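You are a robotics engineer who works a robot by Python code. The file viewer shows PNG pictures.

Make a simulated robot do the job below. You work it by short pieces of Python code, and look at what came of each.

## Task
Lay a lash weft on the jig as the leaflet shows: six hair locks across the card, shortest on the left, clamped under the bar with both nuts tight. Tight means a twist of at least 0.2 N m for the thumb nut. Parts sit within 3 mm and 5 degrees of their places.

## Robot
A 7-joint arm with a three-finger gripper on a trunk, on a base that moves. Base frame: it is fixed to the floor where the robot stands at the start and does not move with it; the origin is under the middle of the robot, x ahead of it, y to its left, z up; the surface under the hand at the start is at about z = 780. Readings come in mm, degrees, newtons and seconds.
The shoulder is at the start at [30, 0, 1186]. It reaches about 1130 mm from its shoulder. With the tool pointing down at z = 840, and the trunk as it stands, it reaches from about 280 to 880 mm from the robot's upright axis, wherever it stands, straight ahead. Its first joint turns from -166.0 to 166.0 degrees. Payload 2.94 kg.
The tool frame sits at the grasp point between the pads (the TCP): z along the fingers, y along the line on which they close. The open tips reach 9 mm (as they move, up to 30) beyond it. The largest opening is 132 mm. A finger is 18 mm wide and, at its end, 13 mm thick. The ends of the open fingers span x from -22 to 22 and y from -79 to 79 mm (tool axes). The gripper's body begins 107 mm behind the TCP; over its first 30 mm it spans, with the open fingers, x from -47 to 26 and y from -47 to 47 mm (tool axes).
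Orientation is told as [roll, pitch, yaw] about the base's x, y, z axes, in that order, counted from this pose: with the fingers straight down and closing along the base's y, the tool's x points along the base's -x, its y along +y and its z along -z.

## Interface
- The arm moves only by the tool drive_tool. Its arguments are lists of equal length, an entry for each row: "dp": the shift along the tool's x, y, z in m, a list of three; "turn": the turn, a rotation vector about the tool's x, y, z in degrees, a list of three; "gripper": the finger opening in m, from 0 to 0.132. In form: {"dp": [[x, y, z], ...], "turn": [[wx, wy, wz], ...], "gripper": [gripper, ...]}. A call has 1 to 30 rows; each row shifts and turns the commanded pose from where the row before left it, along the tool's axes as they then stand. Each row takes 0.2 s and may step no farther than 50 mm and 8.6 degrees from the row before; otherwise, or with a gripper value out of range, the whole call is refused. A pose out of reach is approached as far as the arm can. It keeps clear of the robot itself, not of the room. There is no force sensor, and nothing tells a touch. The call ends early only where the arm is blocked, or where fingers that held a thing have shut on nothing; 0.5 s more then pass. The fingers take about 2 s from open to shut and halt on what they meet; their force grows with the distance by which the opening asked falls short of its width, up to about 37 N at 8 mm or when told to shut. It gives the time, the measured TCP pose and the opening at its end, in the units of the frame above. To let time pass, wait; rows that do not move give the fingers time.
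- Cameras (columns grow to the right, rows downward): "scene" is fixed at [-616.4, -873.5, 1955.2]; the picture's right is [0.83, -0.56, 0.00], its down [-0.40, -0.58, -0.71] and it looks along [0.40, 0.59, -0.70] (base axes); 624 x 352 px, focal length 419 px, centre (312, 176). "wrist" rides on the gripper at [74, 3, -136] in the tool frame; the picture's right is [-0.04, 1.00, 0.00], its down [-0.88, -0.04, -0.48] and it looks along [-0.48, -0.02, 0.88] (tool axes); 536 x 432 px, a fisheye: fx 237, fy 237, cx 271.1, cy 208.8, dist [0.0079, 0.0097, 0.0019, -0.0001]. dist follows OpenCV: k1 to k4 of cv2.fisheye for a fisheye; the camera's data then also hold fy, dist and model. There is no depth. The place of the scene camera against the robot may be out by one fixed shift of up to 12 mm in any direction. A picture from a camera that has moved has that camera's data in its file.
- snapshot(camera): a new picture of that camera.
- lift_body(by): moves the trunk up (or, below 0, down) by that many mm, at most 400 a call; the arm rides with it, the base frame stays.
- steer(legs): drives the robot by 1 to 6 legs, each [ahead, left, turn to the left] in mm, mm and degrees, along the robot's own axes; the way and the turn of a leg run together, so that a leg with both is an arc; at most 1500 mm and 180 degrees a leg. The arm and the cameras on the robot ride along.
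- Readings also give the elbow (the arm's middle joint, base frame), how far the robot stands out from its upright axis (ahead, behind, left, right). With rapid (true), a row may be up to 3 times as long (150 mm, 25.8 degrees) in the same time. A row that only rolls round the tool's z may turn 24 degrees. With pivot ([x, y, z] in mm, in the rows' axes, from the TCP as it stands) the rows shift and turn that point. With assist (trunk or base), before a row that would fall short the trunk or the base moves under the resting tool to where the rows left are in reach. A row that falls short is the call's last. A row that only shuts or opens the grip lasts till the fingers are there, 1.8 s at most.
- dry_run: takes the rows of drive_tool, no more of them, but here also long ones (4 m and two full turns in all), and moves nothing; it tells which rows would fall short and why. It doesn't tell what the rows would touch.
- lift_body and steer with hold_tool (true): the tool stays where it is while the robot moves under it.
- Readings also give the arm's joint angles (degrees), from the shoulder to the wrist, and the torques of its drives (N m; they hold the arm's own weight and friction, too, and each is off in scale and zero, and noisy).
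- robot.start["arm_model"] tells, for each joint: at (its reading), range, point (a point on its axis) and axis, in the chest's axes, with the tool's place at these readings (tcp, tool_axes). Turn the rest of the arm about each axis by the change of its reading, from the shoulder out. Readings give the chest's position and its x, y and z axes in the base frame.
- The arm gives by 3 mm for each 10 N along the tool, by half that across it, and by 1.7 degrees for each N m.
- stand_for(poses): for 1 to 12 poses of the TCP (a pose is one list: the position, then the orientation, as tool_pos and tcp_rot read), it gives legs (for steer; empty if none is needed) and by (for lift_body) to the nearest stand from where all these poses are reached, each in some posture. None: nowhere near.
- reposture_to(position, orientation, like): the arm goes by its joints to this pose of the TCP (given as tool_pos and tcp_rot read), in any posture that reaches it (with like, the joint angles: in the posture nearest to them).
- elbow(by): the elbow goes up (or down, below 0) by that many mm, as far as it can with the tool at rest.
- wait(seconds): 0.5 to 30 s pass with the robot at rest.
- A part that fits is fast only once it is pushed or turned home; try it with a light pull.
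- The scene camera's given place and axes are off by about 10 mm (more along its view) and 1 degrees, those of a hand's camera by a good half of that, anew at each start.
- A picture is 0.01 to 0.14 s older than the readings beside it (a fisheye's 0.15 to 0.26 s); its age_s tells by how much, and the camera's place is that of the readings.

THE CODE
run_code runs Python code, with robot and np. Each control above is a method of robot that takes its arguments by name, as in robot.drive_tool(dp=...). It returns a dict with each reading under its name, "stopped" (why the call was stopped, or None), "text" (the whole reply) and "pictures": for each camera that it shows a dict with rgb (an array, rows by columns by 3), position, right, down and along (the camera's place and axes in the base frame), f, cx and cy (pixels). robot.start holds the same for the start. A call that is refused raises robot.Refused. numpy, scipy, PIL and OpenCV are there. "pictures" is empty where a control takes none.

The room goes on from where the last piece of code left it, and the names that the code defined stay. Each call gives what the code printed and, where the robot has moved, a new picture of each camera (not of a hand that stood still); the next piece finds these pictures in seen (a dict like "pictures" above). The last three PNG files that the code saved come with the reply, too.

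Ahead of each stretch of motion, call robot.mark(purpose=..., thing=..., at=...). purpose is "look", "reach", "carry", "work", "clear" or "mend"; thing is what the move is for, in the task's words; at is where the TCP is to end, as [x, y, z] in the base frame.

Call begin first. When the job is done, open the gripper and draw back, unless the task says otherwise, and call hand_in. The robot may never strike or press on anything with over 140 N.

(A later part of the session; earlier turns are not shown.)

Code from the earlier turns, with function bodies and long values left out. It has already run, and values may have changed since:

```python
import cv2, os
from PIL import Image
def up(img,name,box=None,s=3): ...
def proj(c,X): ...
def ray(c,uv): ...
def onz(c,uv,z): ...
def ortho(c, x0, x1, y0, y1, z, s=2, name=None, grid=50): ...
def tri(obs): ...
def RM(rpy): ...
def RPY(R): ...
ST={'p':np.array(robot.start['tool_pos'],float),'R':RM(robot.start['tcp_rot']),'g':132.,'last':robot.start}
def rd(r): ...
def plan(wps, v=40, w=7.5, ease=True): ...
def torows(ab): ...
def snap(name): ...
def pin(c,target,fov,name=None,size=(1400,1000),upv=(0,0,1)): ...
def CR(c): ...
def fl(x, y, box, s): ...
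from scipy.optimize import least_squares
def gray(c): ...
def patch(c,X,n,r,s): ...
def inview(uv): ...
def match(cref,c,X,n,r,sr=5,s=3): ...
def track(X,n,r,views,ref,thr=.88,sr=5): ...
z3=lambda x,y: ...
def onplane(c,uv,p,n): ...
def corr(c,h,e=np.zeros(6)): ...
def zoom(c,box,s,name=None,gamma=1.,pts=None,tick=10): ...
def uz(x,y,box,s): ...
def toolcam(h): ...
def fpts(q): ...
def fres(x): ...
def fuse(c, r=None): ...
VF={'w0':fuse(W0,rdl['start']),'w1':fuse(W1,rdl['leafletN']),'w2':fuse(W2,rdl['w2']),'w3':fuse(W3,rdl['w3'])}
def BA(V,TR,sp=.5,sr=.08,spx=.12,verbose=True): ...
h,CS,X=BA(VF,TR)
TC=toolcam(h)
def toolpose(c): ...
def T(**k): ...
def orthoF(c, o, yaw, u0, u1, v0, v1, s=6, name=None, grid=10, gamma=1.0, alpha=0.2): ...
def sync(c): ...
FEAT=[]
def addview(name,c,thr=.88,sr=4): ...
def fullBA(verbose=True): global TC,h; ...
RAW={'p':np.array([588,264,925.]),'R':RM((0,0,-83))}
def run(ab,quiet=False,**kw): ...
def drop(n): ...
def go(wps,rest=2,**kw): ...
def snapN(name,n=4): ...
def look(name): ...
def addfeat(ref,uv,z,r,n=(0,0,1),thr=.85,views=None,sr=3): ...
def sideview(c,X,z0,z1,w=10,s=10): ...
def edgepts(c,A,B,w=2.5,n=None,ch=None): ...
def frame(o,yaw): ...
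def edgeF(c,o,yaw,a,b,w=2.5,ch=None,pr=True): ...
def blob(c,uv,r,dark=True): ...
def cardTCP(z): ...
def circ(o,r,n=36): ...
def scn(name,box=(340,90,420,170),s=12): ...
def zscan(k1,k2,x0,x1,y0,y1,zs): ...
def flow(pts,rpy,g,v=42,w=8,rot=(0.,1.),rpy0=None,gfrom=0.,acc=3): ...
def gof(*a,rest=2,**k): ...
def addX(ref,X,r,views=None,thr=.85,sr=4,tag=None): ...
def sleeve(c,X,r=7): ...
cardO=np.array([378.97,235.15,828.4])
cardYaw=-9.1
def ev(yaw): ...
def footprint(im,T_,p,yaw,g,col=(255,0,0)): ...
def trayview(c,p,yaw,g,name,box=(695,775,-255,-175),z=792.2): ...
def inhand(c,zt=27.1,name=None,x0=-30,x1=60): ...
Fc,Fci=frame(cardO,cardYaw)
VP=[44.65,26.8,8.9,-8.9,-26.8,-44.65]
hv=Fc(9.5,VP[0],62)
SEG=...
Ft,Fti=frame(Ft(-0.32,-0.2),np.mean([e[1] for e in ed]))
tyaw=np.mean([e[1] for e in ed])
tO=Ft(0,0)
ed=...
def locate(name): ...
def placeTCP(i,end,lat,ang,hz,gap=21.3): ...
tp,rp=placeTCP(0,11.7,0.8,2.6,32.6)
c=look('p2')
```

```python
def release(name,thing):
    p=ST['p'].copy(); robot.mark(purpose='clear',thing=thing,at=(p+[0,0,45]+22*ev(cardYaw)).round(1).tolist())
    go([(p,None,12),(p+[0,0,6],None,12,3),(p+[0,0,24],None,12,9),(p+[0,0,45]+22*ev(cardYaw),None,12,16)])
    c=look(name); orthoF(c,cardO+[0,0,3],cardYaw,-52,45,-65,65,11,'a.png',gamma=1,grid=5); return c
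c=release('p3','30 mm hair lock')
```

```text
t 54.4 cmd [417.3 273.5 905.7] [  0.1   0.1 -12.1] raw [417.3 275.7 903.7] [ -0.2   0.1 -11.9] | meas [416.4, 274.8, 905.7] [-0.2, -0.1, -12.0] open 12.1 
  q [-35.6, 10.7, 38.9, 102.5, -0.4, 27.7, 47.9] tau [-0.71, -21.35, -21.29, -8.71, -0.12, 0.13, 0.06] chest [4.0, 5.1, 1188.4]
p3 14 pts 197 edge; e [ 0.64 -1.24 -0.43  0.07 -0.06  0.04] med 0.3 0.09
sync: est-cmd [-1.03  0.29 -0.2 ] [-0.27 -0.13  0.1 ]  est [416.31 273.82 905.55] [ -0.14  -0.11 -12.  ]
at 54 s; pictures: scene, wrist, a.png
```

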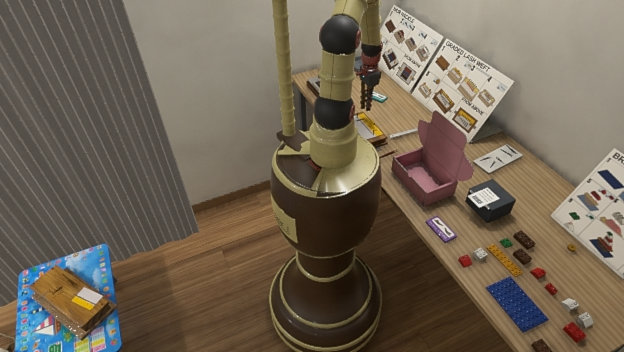

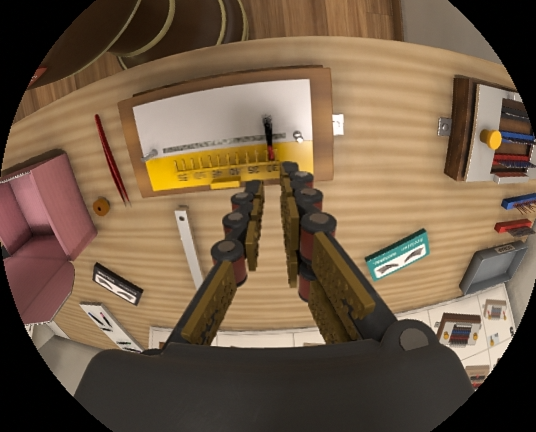

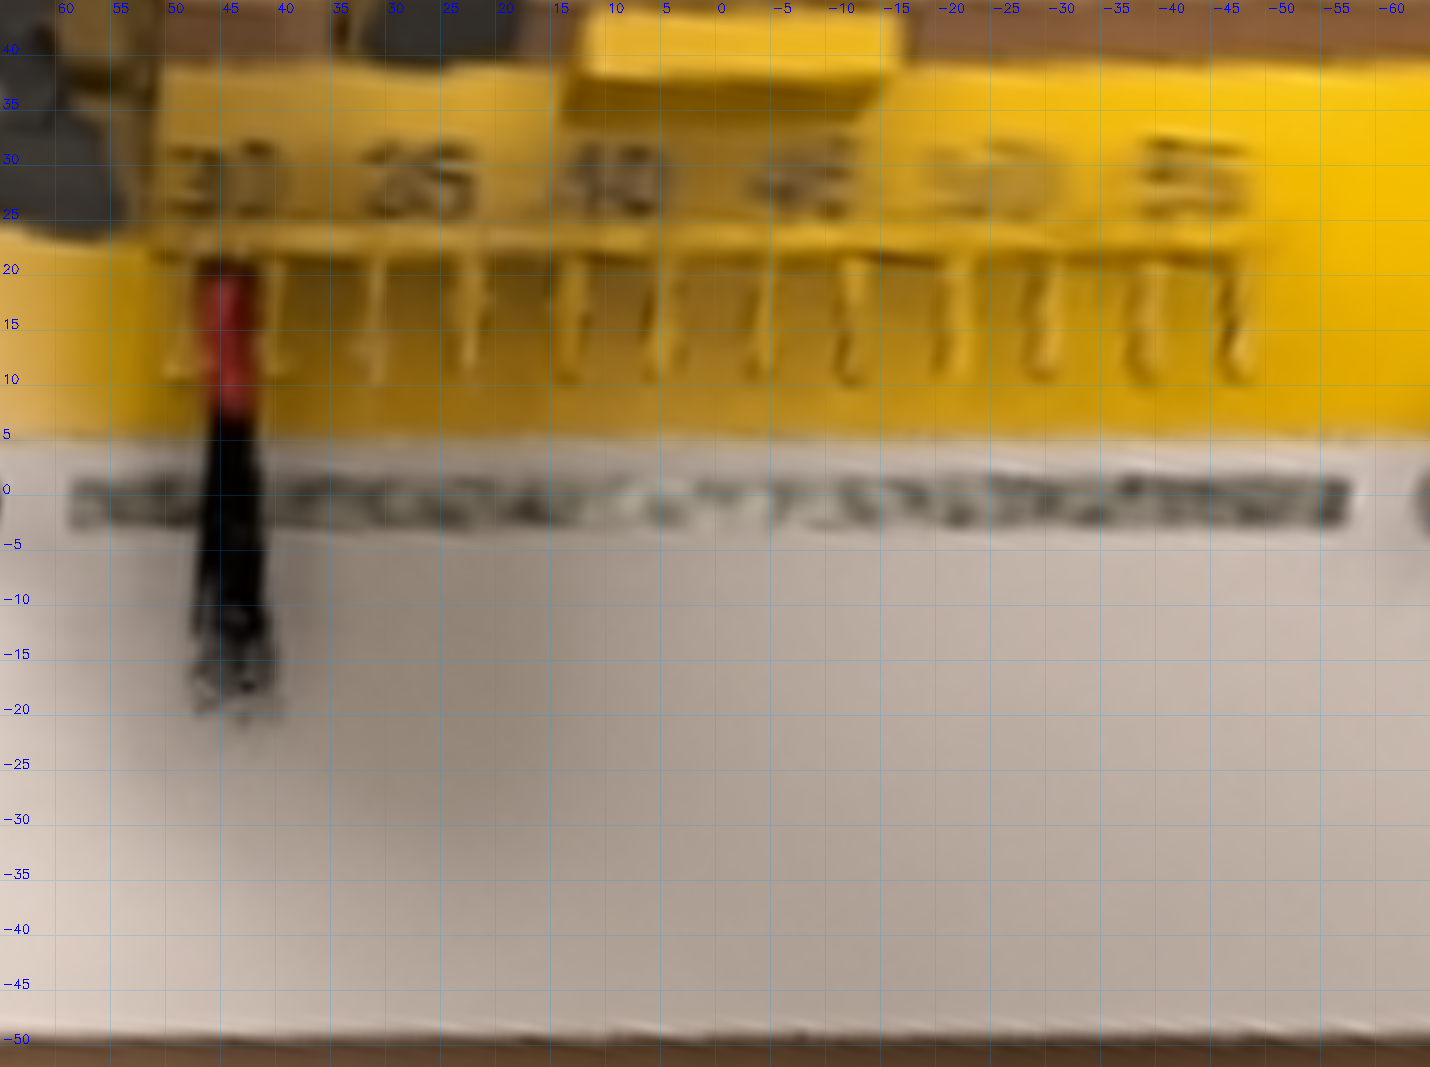

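```python
Lp=np.array([f['X'] for f in FEAT if f['X'][0]>700 and -60<f['X'][1]<330 and f['X'][2]>795 and len(f['obs'])>2])
for i in range(3):
    m=Lp.mean(0); nL=np.linalg.svd(Lp-m)[2][2]; nL*=np.sign(nL[2]); d=(Lp-m)@nL; Lp=Lp[np.abs(d)<2*d.std()]
pL=m; ex=np.cross([0,0,1],nL); ex/=np.linalg.norm(ex); ey=np.cross(nL,ex)
def leaf(k,o,w,hh,s):
    A,B=np.meshgrid((np.arange(w*s)+.5)/s-w/2,hh/2-(np.arange(hh*s)+.5)/s); uv=proj(CS[k],o+A[...,None]*ex+B[...,None]*ey).astype(np.float32)
    return cv2.remap(CS[k]['rgbf'].astype(np.float32),uv[...,0],uv[...,1],cv2.INTER_LANCZOS4)
o=onplane(CS['w2'],z3(790,812),pL,nL)
im=np.mean([leaf(k,o,130,80,12) for k in('w1','w2','w8','w9','w13')],0)
im=im+1.0*(im-cv2.GaussianBlur(im,(0,0),10))
Image.fromarray(np.clip(im,0,255).astype(np.uint8)).save('a.png')
zoom(c,(250,108,295,172),16,'b.png',tick=5);
```

```text
at 54 s; pictures: a.png, b.png
```

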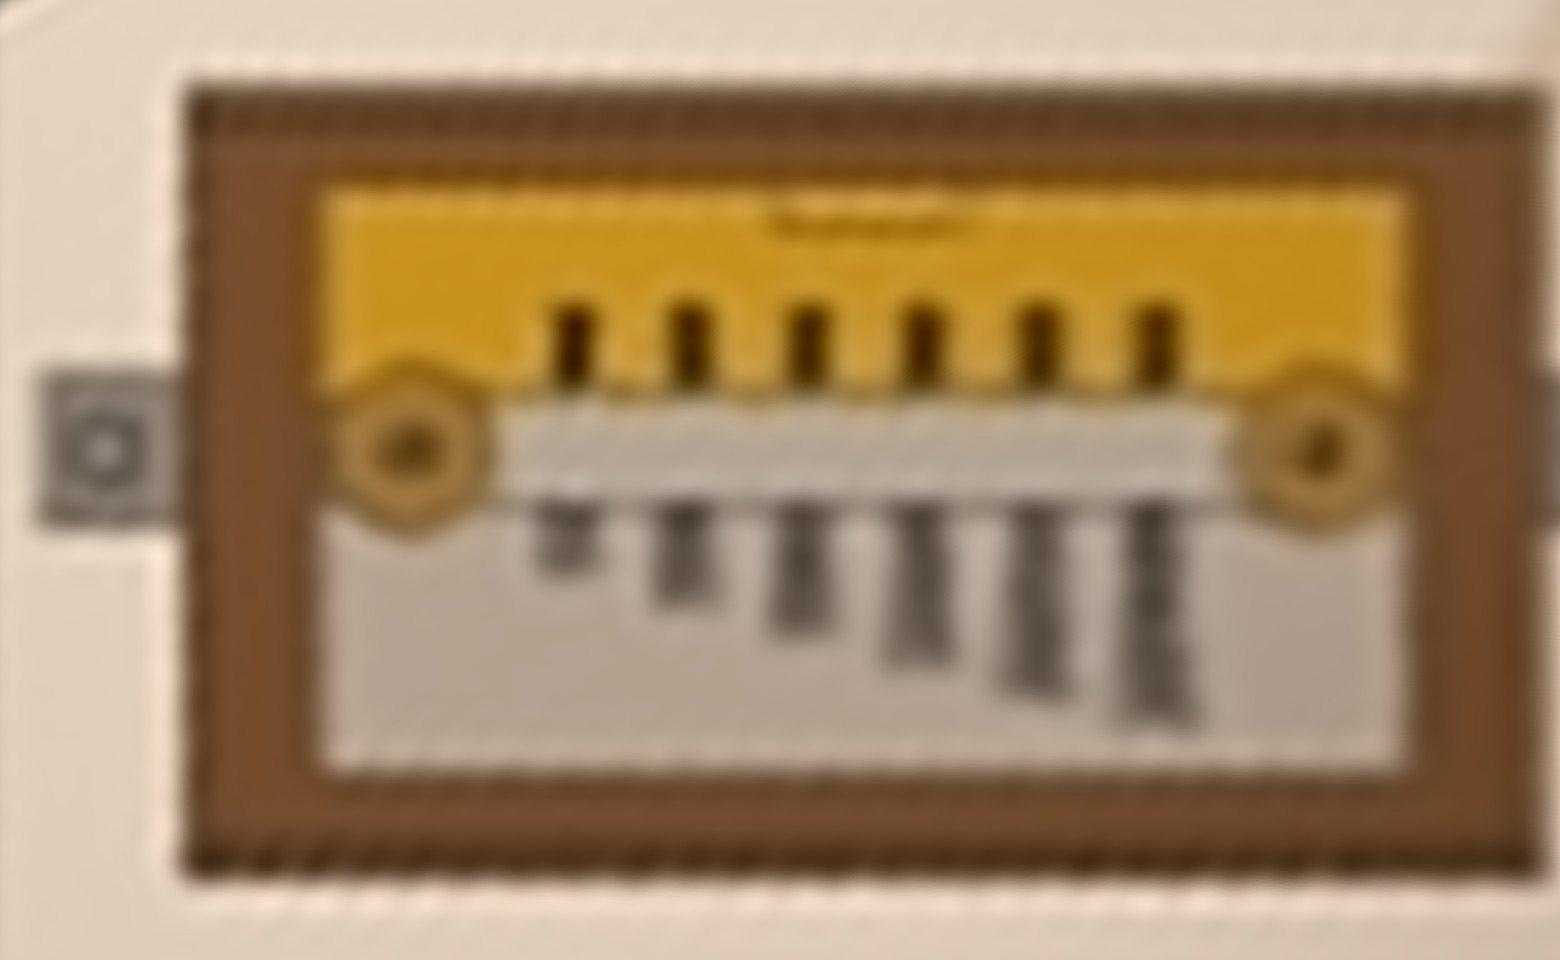

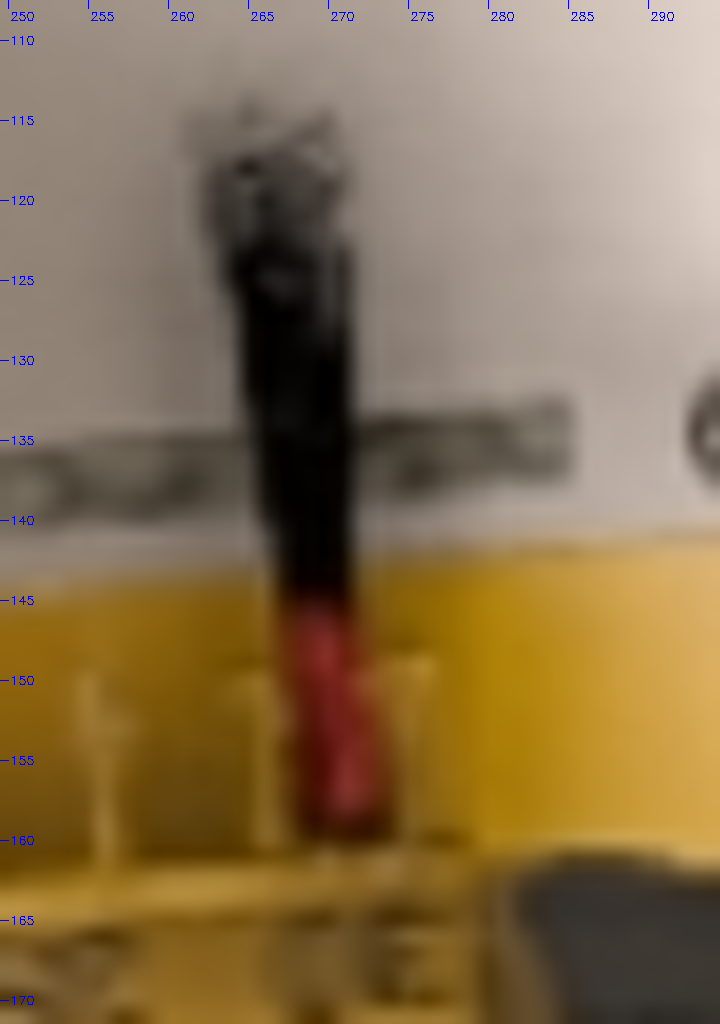

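```python
def useraw(off): ST['p']=RAW['p']+np.array(off,float); ST['R']=RAW['R'].copy()
def look(name):
    c=addview(name,snapN(name)); p,R=toolpose(c); ST['Rm']=R
    print('  est',p.round(2),RPY(R).round(2),'est-cmd',(p-ST['p']).round(2),'est-raw',(p-RAW['p']).round(2)); ST['p']=p; ST['R']=RAW['R'].copy(); return c
def lockview(c,root,yaw,name,p=None,g=12,tyaw_=None):
    F,Fi=frame((root[0],root[1],792.1),yaw); im=orthoF(c,F(0,0),yaw,-60,30,-30,30,12,gamma=.7,grid=5)
    if p is not None: footprint(im,lambda a:((30-Fi(a)[1])*12,(30-Fi(a)[0])*12),p,yaw if tyaw_ is None else tyaw_,g)
    if name: Image.fromarray(im).save(name)
    return im
OT=(-2,-1.1,3); OJ=(0,-1.5,2)
useraw(OT)
root=np.array([705.1,-238.6,0]); yw=-97.6
robot.mark(purpose='reach',thing='35 mm hair lock',at=[705,-238.6,820.5])
gof([(570,180,935),(625,-70,925),(700,-232,885),(705.1,-238.6,834)],(0,0,yw),12,rot=(0,.92),rest=3)
c=look('l9'); lockview(c,root,yw,'a.png',ST['p']);
```

```text
t 59.7 cmd [ 705.1 -238.6  834. ] [  0.    0.  -97.6] raw [ 707.1 -237.5  831. ] [  0.    0.  -97.6] | meas [708.8, -238.7, 836.6] [0.1, 0.0, -97.6] open 12.1 
  q [19.5, 46.7, 25.7, 62.4, 0.3, 44.7, 78.0] tau [0.0, -35.77, -26.61, -11.41, 0.06, 0.07, -0.02] chest [7.7, -1.4, 1189.8]
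l9 8 pts 257 edge; e [-0.86  0.62 -0.23  0.01  0.01 -0.15] med 0.32 0.13
  est [ 706.87 -237.61  836.44] [  0.07   0.03 -97.75] est-cmd [1.77 0.99 2.44] est-raw [-0.23 -0.11  5.44]
at 60 s; pictures: scene, wrist, a.png
```

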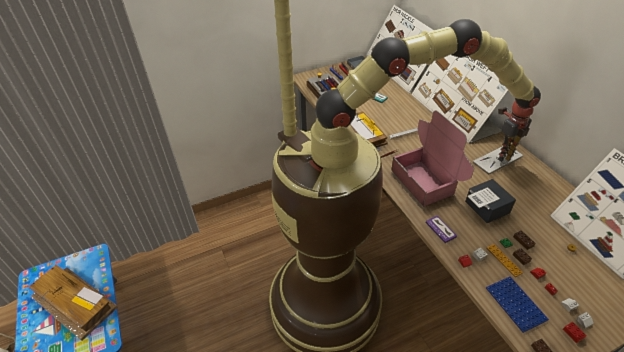

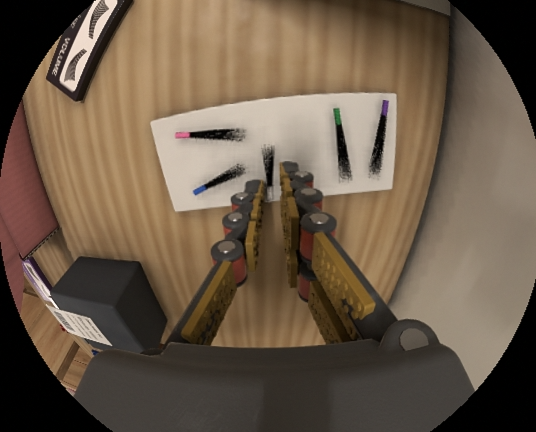

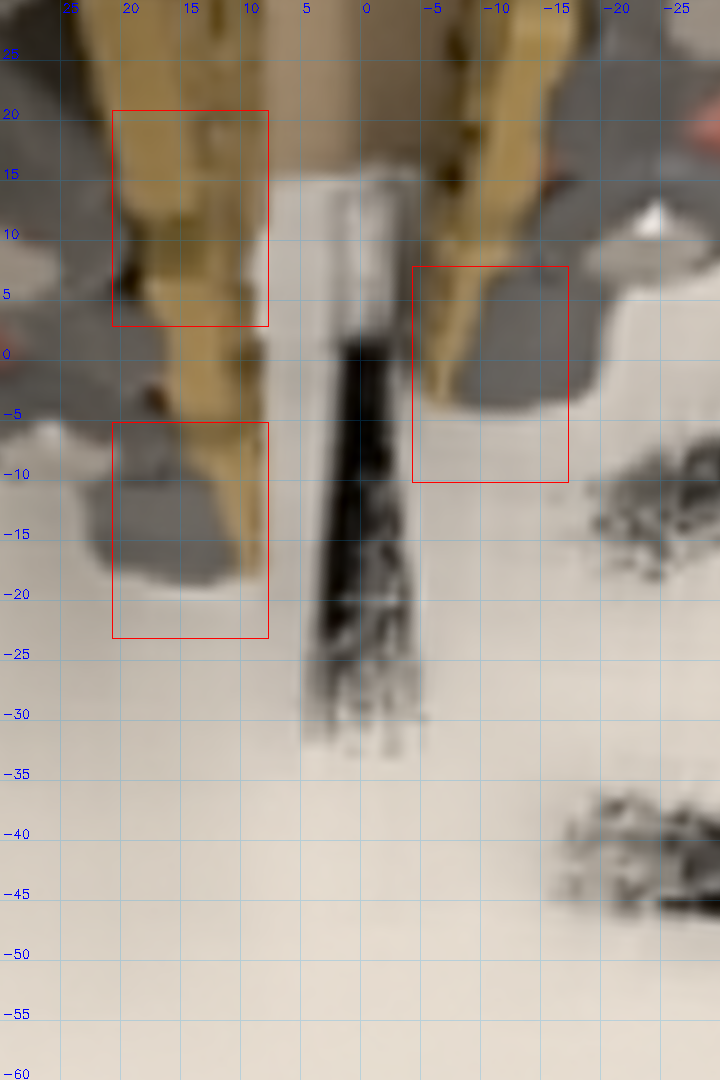

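```python
def descend(tp,yaw,name,g=12):
    tp=np.array(tp,float); go([(tp+[0,0,6],(0,0,yaw),g,5),(tp,(0,0,yaw),g,2)]); return look(name)
def grab(name,thing,i,dz=0):
    p=ST['p']+[0,0,dz]
    go(([(p,None,None)] if abs(dz)>.01 else [])+[(p,None,0)],rest=1); c0=look(name+'g'); zg=ST['p'][2]
    robot.mark(purpose='carry',thing=thing,at=Fc(9,VP[i],35).round(1).tolist())
    go([(p+[0,0,4],None,0,4),(p+[-2,1,24],None,0,10)],rest=1); c=look(name+'h')
    Image.fromarray(np.hstack([inhand(q,zg-792.1,x0=-30,x1=58) for q in(c0,c)])).save('b.png'); print('zg',zg); return zg
F_,_=frame(root,yw); tp=F_(0.8,0.3,820.4)
c=descend(tp,yw,'l10'); lockview(c,root,yw,'a.png',ST['p'])
if abs(ST['p'][2]-tp[2])<1.5 and np.linalg.norm((ST['p']-tp)[:2])<1.5:
    dz=tp[2]-ST['p'][2]; zg=grab('white','35 mm hair lock',1,dz if abs(dz)>.5 else 0)
```

```text
t 61.3 cmd [ 705.3 -239.4  820.4] [  0.    0.  -97.6] raw [ 705.5 -239.3  815. ] [  0.    0.  -97.6] | meas [703.9, -239.6, 819.5] [0.0, 0.2, -97.7] open 12.1 
  q [19.7, 48.0, 26.0, 62.0, 0.3, 43.7, 77.7] tau [-0.42, -34.33, -25.98, -11.47, -0.23, -0.15, 0.01] chest [7.7, -1.3, 1189.1]
l10 7 pts 281 edge; e [-0.73  0.42  0.44 -0.01  0.01 -0.08] med 0.6 0.09
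  est [ 702.99 -240.    820.25] [  0.     0.17 -97.78] est-cmd [-2.3  -0.57 -0.15] est-raw [-2.53 -0.68  5.29]
at 61 s; pictures: scene, wrist, a.png
```

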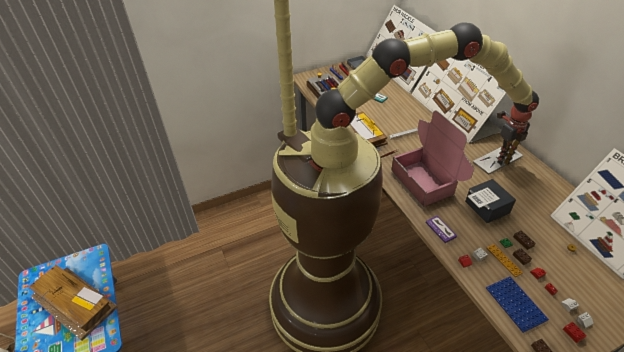

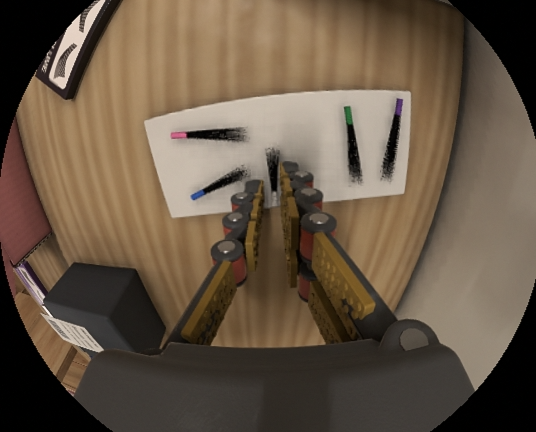

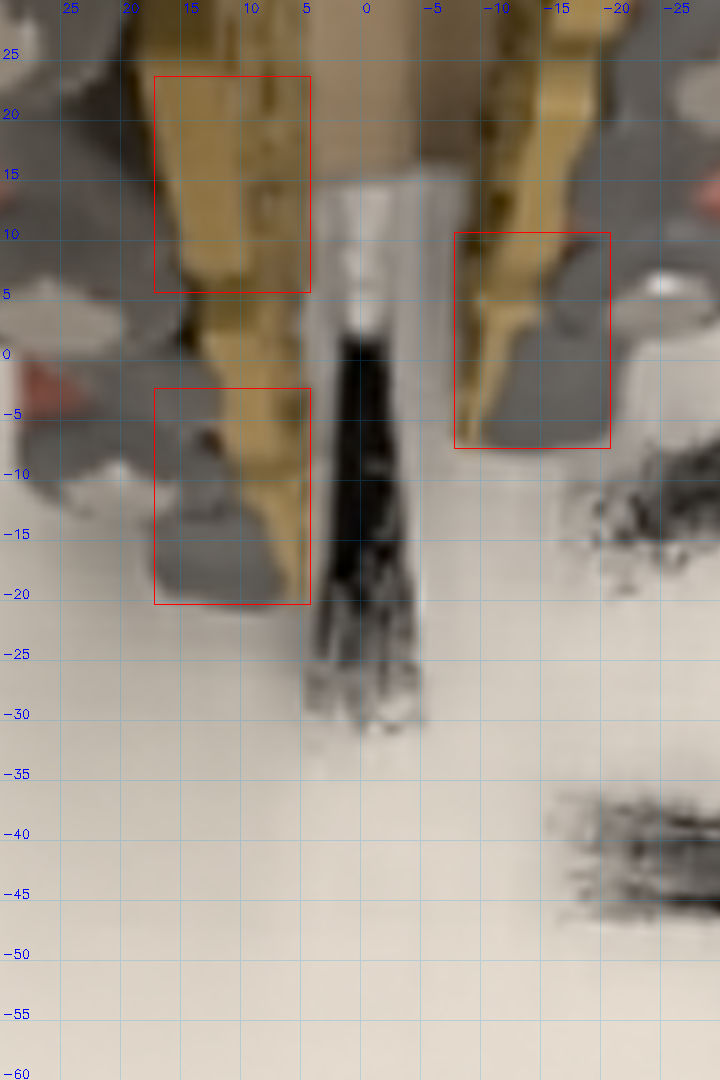

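```python
zg=grab('white','35 mm hair lock',1)
```

```text
t 62.7 cmd [ 703.  -240.   820.2] [  0.    0.  -97.6] raw [ 705.5 -239.3  815. ] [  0.    0.  -97.6] | meas [703.8, -241.8, 819.4] [0.3, 0.0, -97.6] open 6.7 
  q [19.8, 47.7, 26.3, 62.3, 0.1, 43.1, 77.8] tau [-0.3, -34.93, -25.31, -10.44, -0.07, 0.19, -0.01] chest [7.9, -1.5, 1189.1]
whiteg 6 pts 285 edge; e [-1.05  0.9   0.24  0.04  0.01 -0.18] med 0.48 0.1
  est [ 701.87 -240.14  819.57] [  0.21   0.02 -97.83] est-cmd [-1.13 -0.14 -0.68] est-raw [-3.66 -0.82  4.61]
t 64.3 cmd [ 701.  -239.   844.2] [  0.    0.  -97.6] raw [ 704.7 -238.2  839.6] [  0.    0.  -97.6] | meas [702.0, -239.9, 842.9] [0.3, 0.0, -97.6] open 6.7 
  q [19.7, 45.5, 26.0, 63.5, 0.2, 44.5, 77.8] tau [-0.48, -35.53, -26.89, -11.7, -0.01, 0.26, -0.01] chest [8.2, -1.6, 1189.0]
whiteh 8 pts 258 edge; e [-0.99  0.98  0.46 -0.01 -0.   -0.22] med 0.44 0.11
  est [ 700.89 -239.16  842.83] [  0.29   0.05 -97.83] est-cmd [-0.1  -0.16 -1.42] est-raw [-3.76 -0.98  3.19]
zg 819.5687397316206
at 64 s; pictures: scene, wrist, b.png
```

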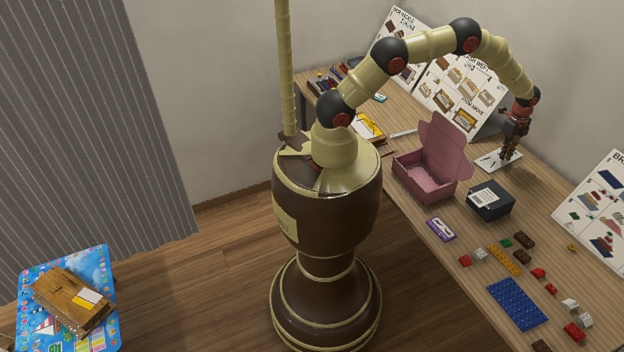

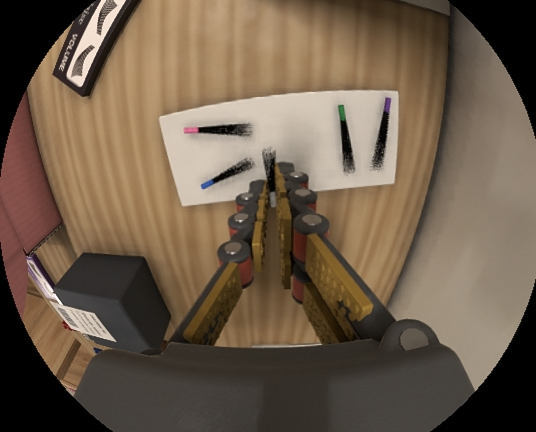

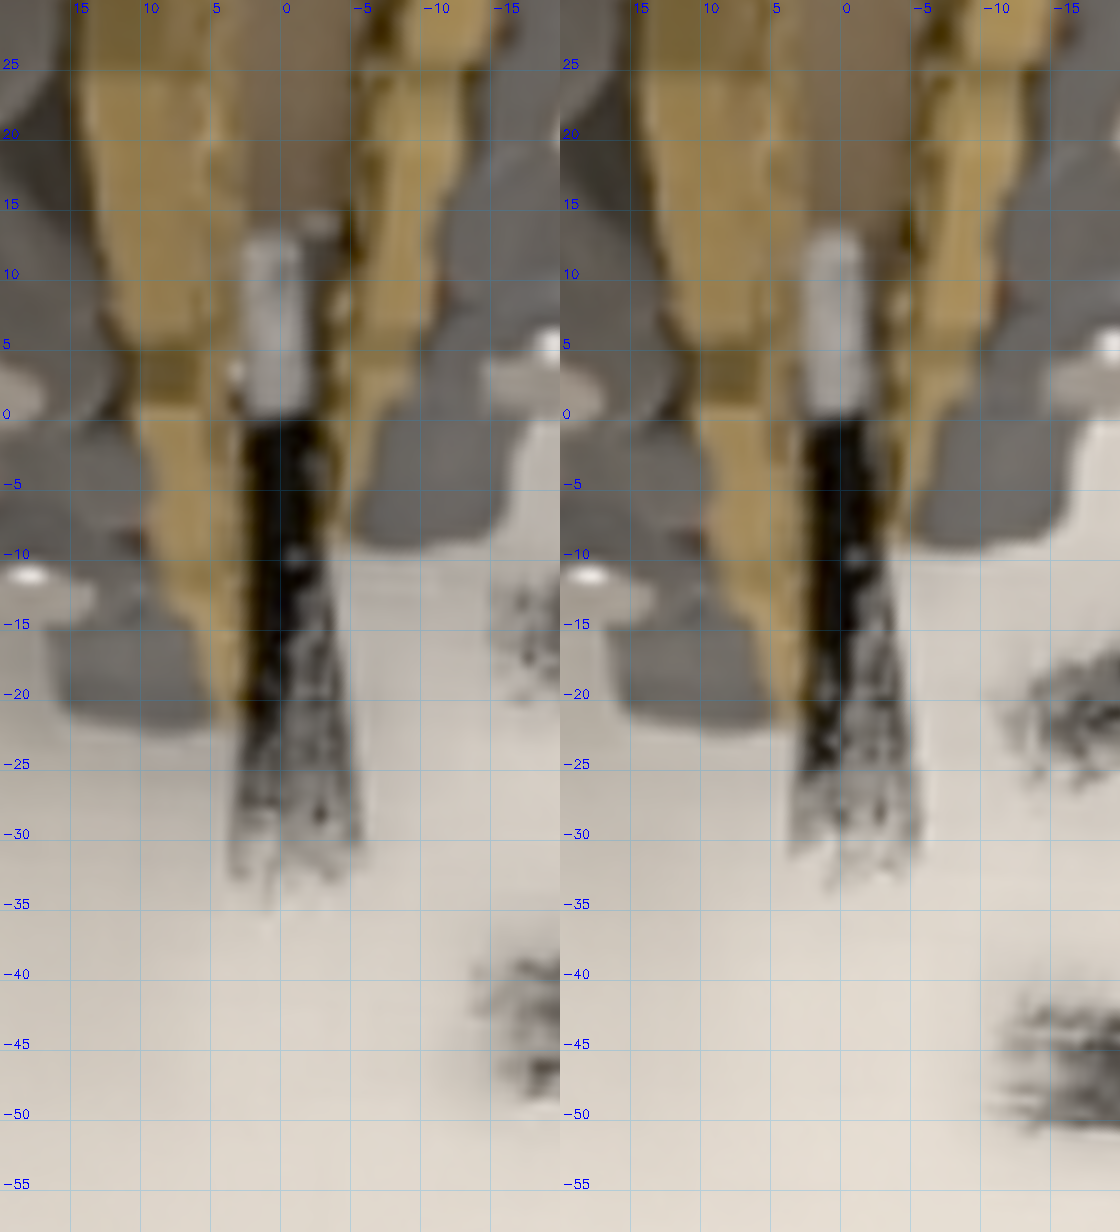

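```python
useraw(OJ)
gof([(695,-230,890),(622,-70,930),(570,170,935),Fc(85,20,78)],(0,0,-11.6),0,rot=(.06,1),rest=2)
c=look('p4'); print(Fci(c['position']))
Image.fromarray(np.hstack([orthoF(CS[k],cardO+[0,0,3],cardYaw,-28,36,15,60,16,None,gamma=1,grid=5) for k in('p4','p3')])).save('a.png')
```

```text
t 68.8 cmd [466.1 241.5 906.4] [  0.    0.  -11.6] raw [466.1 243.  904.4] [  0.    0.  -11.6] | meas [466.2, 242.0, 906.6] [0.2, -0.3, -11.8] open 6.7 
  q [-29.0, 12.7, 38.6, 98.8, -0.1, 29.3, 40.8] tau [-0.35, -22.67, -22.69, -8.92, -0.04, 0.25, -0.01] chest [4.0, 2.9, 1187.9]
p4 32 pts 246 edge; e [-0.98  0.17  0.02  0.   -0.1   0.1 ] med 0.09 0.14
  est [465.5  242.56 907.19] [  0.23  -0.4  -11.66] est-cmd [-0.57  1.11  0.79] est-raw [-0.57 -0.39  2.79]
[ 11.7401958   26.45165228 211.11174838]
at 69 s; pictures: scene, wrist, a.png
```

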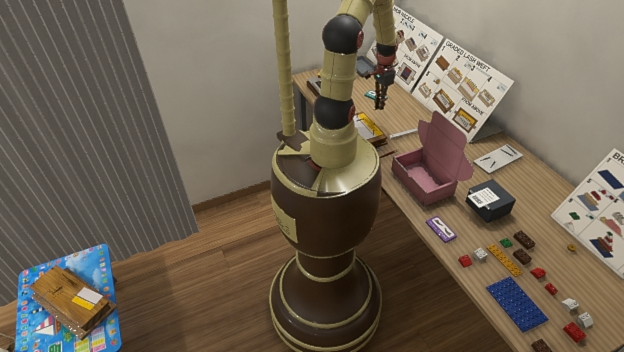

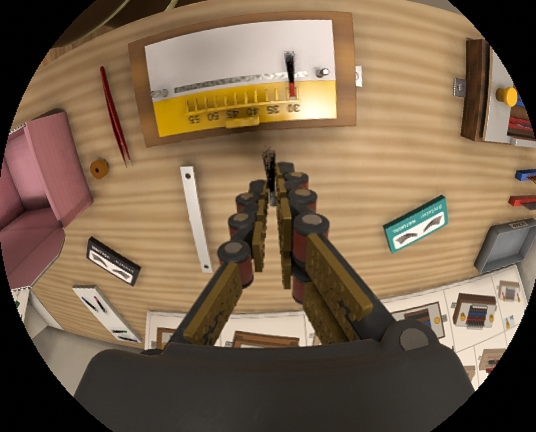

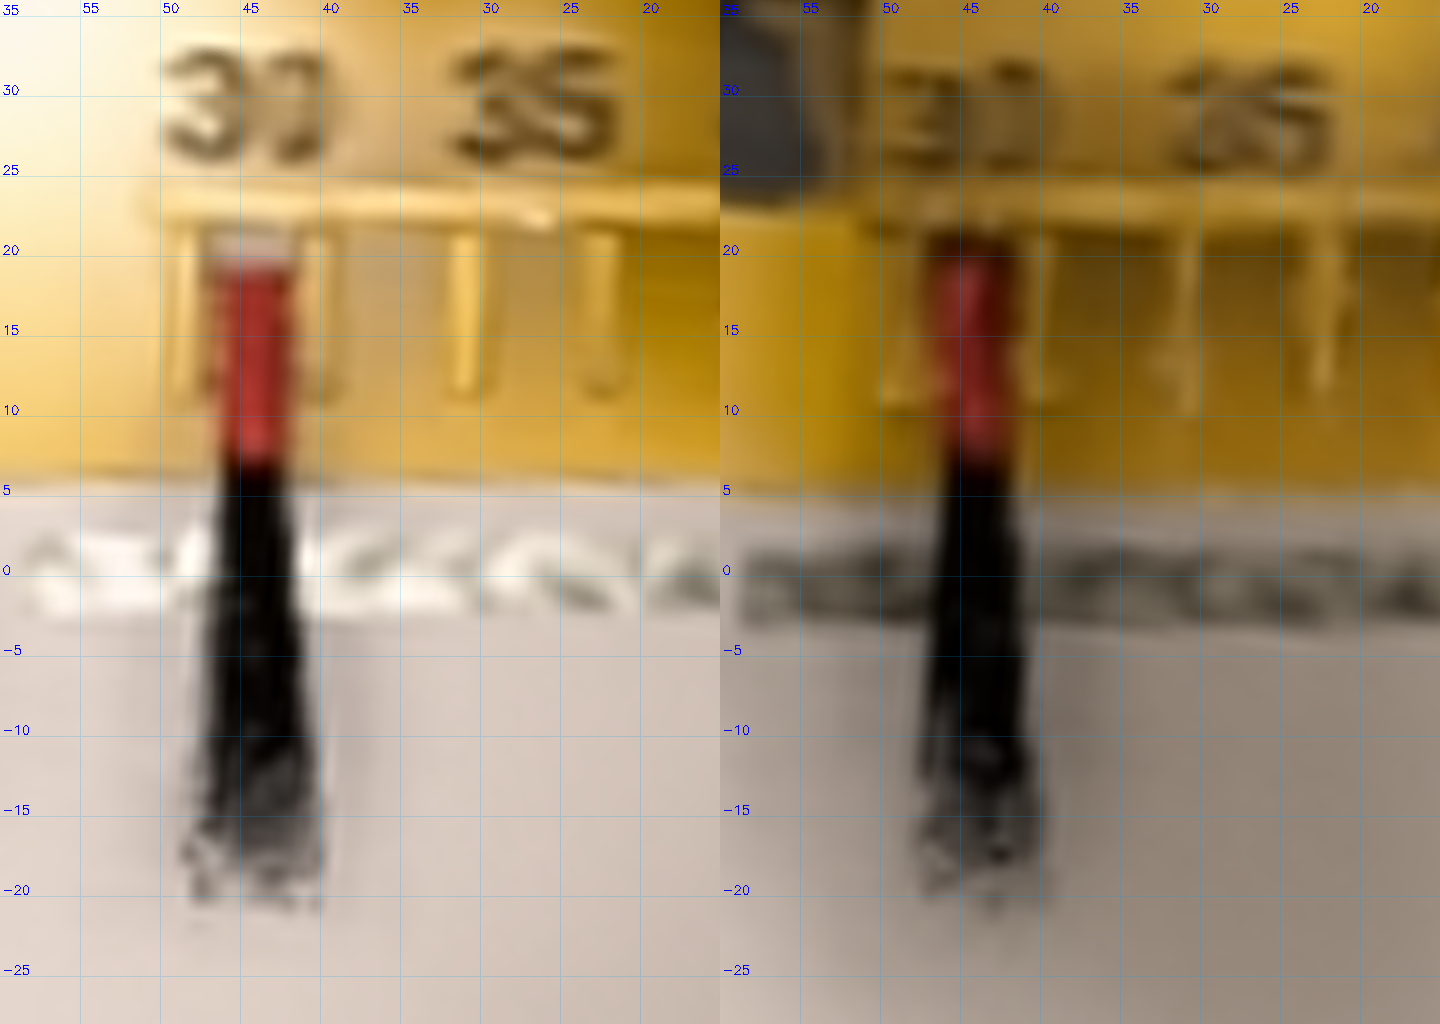

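```python
def place(i,end,lat,ang,name,hz=35.6,gap=21.3,via=None):
    tp,rp=placeTCP(i,end,lat,ang,hz,gap)
    gof((via or [])+[tp+[0,0,22],tp+[0,0,4.5]],rp,0,v=22,acc=3)
    c=look(name+'a'); print(Fci(ST['p']),Fci(tp))
    go([(tp+[0,0,2],rp,0,1.5),(tp,rp,0,1)])
    c=look(name+'b'); print(Fci(ST['p']),Fci(tp))
    orthoF(c,cardO+[0,0,ST['p'][2]-828.4-(zg-792.1)],cardYaw,-50,45,VP[i]-45,VP[i]+45,11,'b.png',gamma=.8,grid=5); return tp,rp
tp,rp=place(1,12.2,0.45,2.55,'pw')
```

```text
t 70.7 cmd [392.2 260.  868.5] [  0.    0.  -11.6] raw [392.7 260.4 865.7] [  0.    0.  -11.6] | meas [392.0, 258.3, 866.2] [0.1, -0.3, -11.8] open 6.7 
  q [-35.6, 10.9, 43.3, 104.3, -0.4, 21.2, 47.6] tau [-0.12, -20.81, -21.06, -7.14, 0.07, 0.24, -0.01] chest [4.2, 3.5, 1188.5]
pwa 14 pts 228 edge; e [ 0.94 -1.13  0.56  0.09  0.01 -0.05] med 0.27 0.14
  est [392.7  257.4  866.99] [  0.1   -0.25 -11.78] est-cmd [ 0.54 -2.6  -1.51] est-raw [-0.03 -3.    1.28]
[10.03411134 24.14114033 38.59034607] [ 9.08611835 26.62629107 35.6       ]
t 72.0 cmd [392.2 260.  864. ] [  0.    0.  -11.6] raw [392.2 263.  862.7] [  0.    0.  -11.6] | meas [391.6, 261.7, 863.3] [0.1, -0.3, -11.8] open 6.7 
  q [-36.1, 11.3, 43.4, 103.9, -0.5, 20.9, 48.2] tau [-0.1, -21.63, -20.95, -6.34, 0.05, 0.17, -0.04] chest [4.2, 3.7, 1188.5]
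pwb 10 pts 231 edge; e [ 0.3  -0.78  0.69  0.03  0.02  0.03] med 0.57 0.13
  est [391.58 261.03 864.04] [  0.06  -0.26 -11.73] est-cmd [-0.57  1.03  0.04] est-raw [-0.59 -1.97  1.32]
[ 8.3610181  27.55233649 35.63792606] [ 9.08611835 26.62629107 35.6       ]
at 72 s; pictures: scene, wrist, b.png
```

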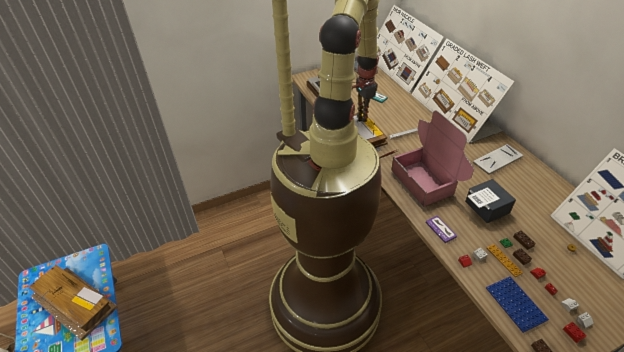

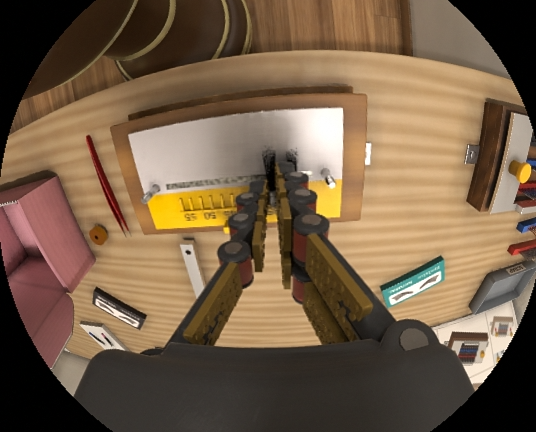

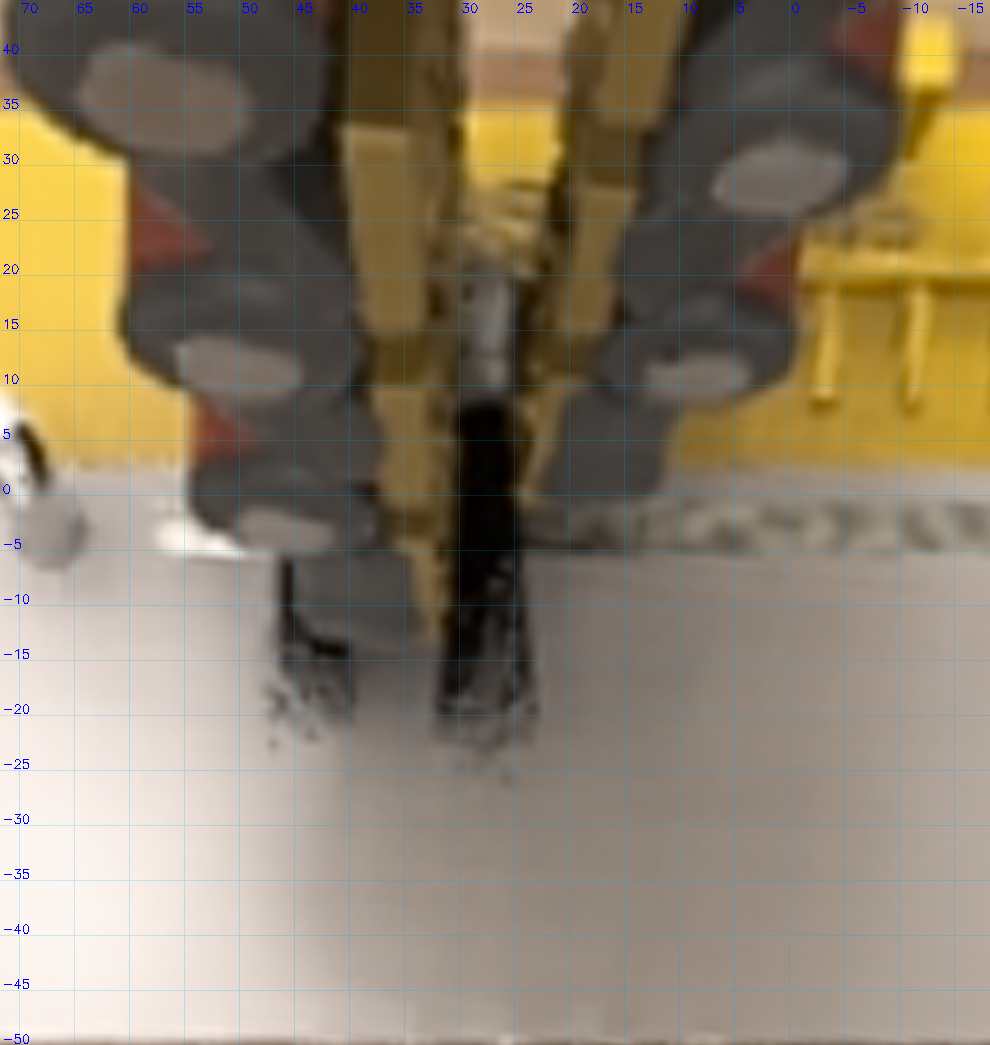

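```python
def trim(tp,name,tol=.55,n=2):
    for j in range(n):
        e=Fci(ST['p'])-Fci(tp)
        if abs(e[0])<tol and abs(e[1])<tol and -.5<e[2]<1: return True
        go([(tp,None,None)]); look(name+str(j)); print(Fci(ST['p'])-Fci(tp))
    e=Fci(ST['p'])-Fci(tp); return abs(e[0])<tol and abs(e[1])<tol and -.5<e[2]<1
if trim(tp,'pwc'): c=release('p5','35 mm hair lock')
```

```text
t 72.7 cmd [392.2 260.  864. ] [  0.    0.  -11.6] raw [392.7 262.  862.7] [  0.    0.  -11.6] | meas [391.7, 261.5, 864.3] [0.1, -0.3, -11.8] open 6.7 
  q [-35.8, 11.4, 43.3, 103.8, -0.4, 21.0, 47.9] tau [-0.83, -21.71, -20.76, -6.49, -0.1, 0.12, 0.03] chest [4.4, 3.5, 1188.5]
pwc0 12 pts 231 edge; e [ 1.54 -1.51  0.67  0.04  0.02 -0.02] med 0.39 0.09
  est [393.59 259.64 864.44] [  0.1   -0.24 -11.75] est-cmd [ 1.44 -0.36  0.44] est-raw [ 0.84 -2.33  1.76]
[ 1.47888196 -0.13189472  0.440806  ]
t 73.4 cmd [392.2 260.  864. ] [  0.    0.  -11.6] raw [391.3 262.3 862.2] [  0.    0.  -11.6] | meas [390.4, 261.3, 864.6] [0.1, -0.3, -11.8] open 6.7 
  q [-35.9, 11.2, 43.5, 104.0, -0.5, 20.8, 48.0] tau [-0.87, -21.69, -20.73, -6.42, -0.02, 0.16, -0.03] chest [4.3, 3.6, 1188.5]
pwc1 14 pts 229 edge; e [ 1.64 -1.52 -0.17  0.05  0.01  0.01] med 0.36 0.09
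  est [391.8  259.44 864.14] [  0.06  -0.23 -11.75] est-cmd [-0.36 -0.56  0.14] est-raw [ 0.49 -2.89  1.89]
[-0.26383506 -0.60964553  0.1363034 ]
at 73 s; pictures: scene, wrist
```

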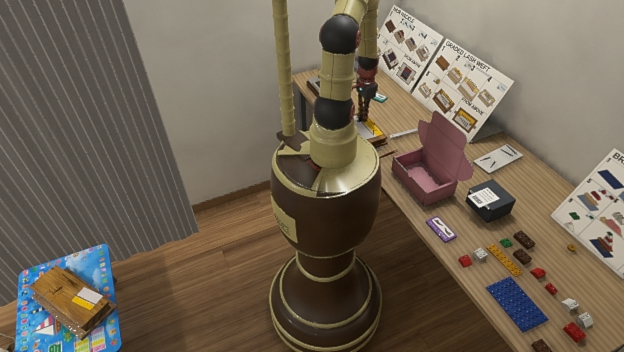

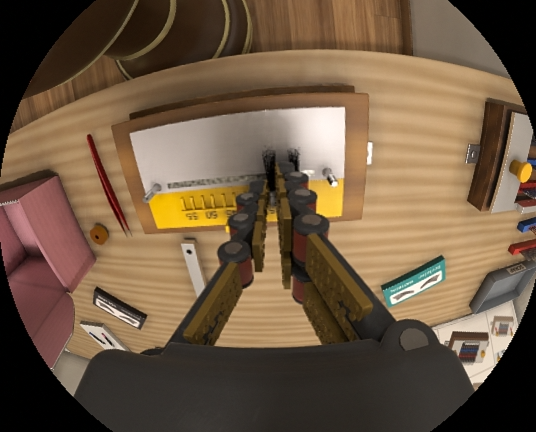

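```python
def locate(name,pr=True):
    fs=[f for f in FEAT if name in f['obs']]
    Xs=np.array([f['X'] for f in fs]).reshape(-1,3); U=np.array([f['obs'][name] for f in fs]).reshape(-1,2)
    g=VF[name]['rd']['opening']; x=np.zeros(6)
    for w_,sg_ in((4,1.5),(2.5,.5),(1.5,.25)):
        c0=corr(VF[name],h,x); E=[]
        for sg in SEG.values():
            for A,B in sg:
                if np.linalg.norm((A+B)/2-c0['position'])>330 or not inview(proj(c0,np.array([(A+B)/2]))): continue
                uv=edgepts(c0,A,B,w_)[::2]
                ok=~((uv[:,1]>156)&(np.abs(uv[:,0]-271)<26+g*.8+(uv[:,1]-156)*.55))&(uv[:,1]<335)&(uv[:,1]>3)
                if ok.sum()>4: E.append((A,B,uv[ok]))
        def eres(cc):
            o=[np.zeros(0)]
            for A,B,uv in E:
                n=np.cross(A-cc['position'],B-cc['position']); o.append(237*ray(cc,uv)@n/np.linalg.norm(n))
            return np.concatenate(o)
        sp_=.8 if len(E)>2 else .3
        def res(e):
            cc=corr(VF[name],h,e)
            r=np.r_[(proj(cc,Xs)-U).ravel()/max(sp_,sg_),eres(cc)/sg_]; r=np.sign(r)*np.sqrt(2.25*np.log1p(r*r/2.25)); r[2*len(Xs):]*=.7
            return np.r_[r,e[:3]/1.2,e[3:]/.08]
        x=least_squares(res,x).x
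    CS[name]=corr(VF[name],h,x); er=eres(CS[name])
    if pr: print(name,len(fs),'pts',len(er),'edge; e',x.round(2),'med',np.median(np.abs(proj(CS[name],Xs)-U)).round(2) if len(fs) else None,np.median(np.abs(er)).round(2) if len(er) else None)
    return CS[name]
for k in('p1','p2','p3','pwa','pwb','pwc0','pwc1'):
    c=locate(k); print(Fci(toolpose(c)[0]).round(2),(toolpose(c)[0]-c['cmd'][0]).round(2))
ST['p']=toolpose(c)[0]; print(Fci(ST['p'])-Fci(tp))
orthoF(c,cardO+[0,0,3],cardYaw,-30,45,-55,55,13,'a.png',gamma=1,grid=5);
```

```text
p1 10 pts 216 edge; e [ 1.35 -0.74  0.6   0.02 -0.03 -0.03] med 0.38 0.15
[ 9.44 42.63 37.73] [-0.17 -1.57  2.29]
p2 11 pts 219 edge; e [ 1.25 -1.56  0.11  0.03 -0.06 -0.02] med 0.36 0.14
[ 9.78 44.02 32.34] [ 0.06 -1.76  2.05]
p3 14 pts 199 edge; e [ 0.61 -1.13 -0.52  0.03 -0.07  0.04] med 0.32 0.09
[30.76 44.12 77.08] [-1.01 -1.83  1.81]
pwa 14 pts 227 edge; e [ 0.81 -0.98  0.47  0.03 -0.02  0.02] med 0.39 0.13
[ 9.99 24.23 38.56] [-0.06 -2.9   1.25]
pwb 10 pts 229 edge; e [ 0.15 -0.7   0.6   0.   -0.02  0.08] med 0.53 0.12
[ 8.32 27.6  35.62] [-0.62 -1.92  1.3 ]
pwc0 12 pts 232 edge; e [ 1.56 -1.46  0.59  0.01 -0.    0.01] med 0.42 0.13
[10.63 26.53 35.99] [ 0.91 -2.31  1.71]
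pwc1 14 pts 230 edge; e [ 1.65 -1.49 -0.27  0.02 -0.02  0.05] med 0.45 0.13
[ 8.91 26.05 35.69] [ 0.58 -2.88  1.84]
[-0.17201717 -0.57958776  0.08523002]
at 73 s; pictures: a.png
```

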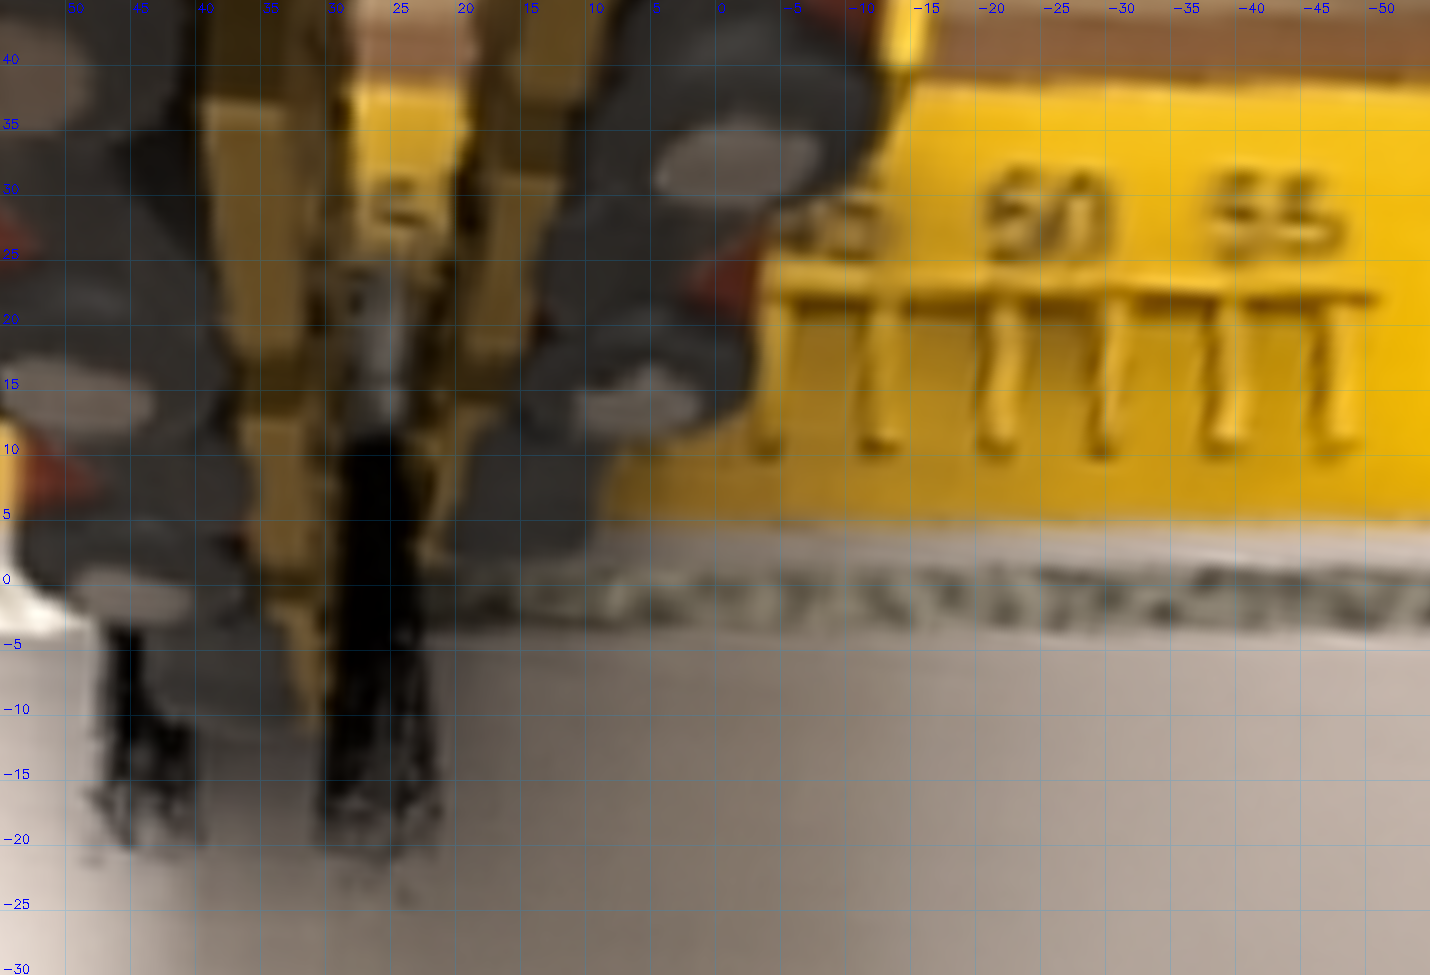

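```python
def release(name,thing,yaw=None):
    p=ST['p'].copy(); v=Fci(p)[1]; e=Fc(85,v-5,76); robot.mark(purpose='clear',thing=thing,at=e.round(1).tolist())
    ab=plan([(p,None,12),(p+[0,0,3],None,12,3)]); sv=dict(ST); ST.update(p=ab[-1][0],g=12)
    ab+=flow([p+[0,0,36],e],(0,0,RPY(ST['R'])[2] if yaw is None else yaw),12,v=30,rot=(.25,1)); ST.update(sv)
    run(ab+[ab[-1]]*2)
    c=look(name); orthoF(c,cardO+[0,0,3],cardYaw,-52,45,-65,65,11,'a.png',gamma=1,grid=5); return c
c=release('p5','35 mm hair lock')
```

```text
t 76.0 cmd [466.2 242.5 904.4] [  0.    0.  -11.6] raw [465.6 245.4 902.6] [  0.    0.  -11.6] | meas [465.6, 244.5, 907.6] [0.0, -0.2, -11.8] open 11.9 
  q [-29.3, 12.8, 38.5, 98.6, -0.2, 29.7, 41.2] tau [-0.42, -22.72, -22.68, -8.96, -0.09, 0.26, 0.03] chest [4.7, 3.3, 1188.5]
p5 33 pts 245 edge; e [-1.78 -0.61 -0.42  0.05 -0.01  0.04] med 0.22 0.13
  est [463.99 243.77 907.18] [  0.04  -0.17 -11.71] est-cmd [-2.24  1.28  2.78] est-raw [-1.66 -1.6   4.62]
at 76 s; pictures: scene, wrist, a.png
```

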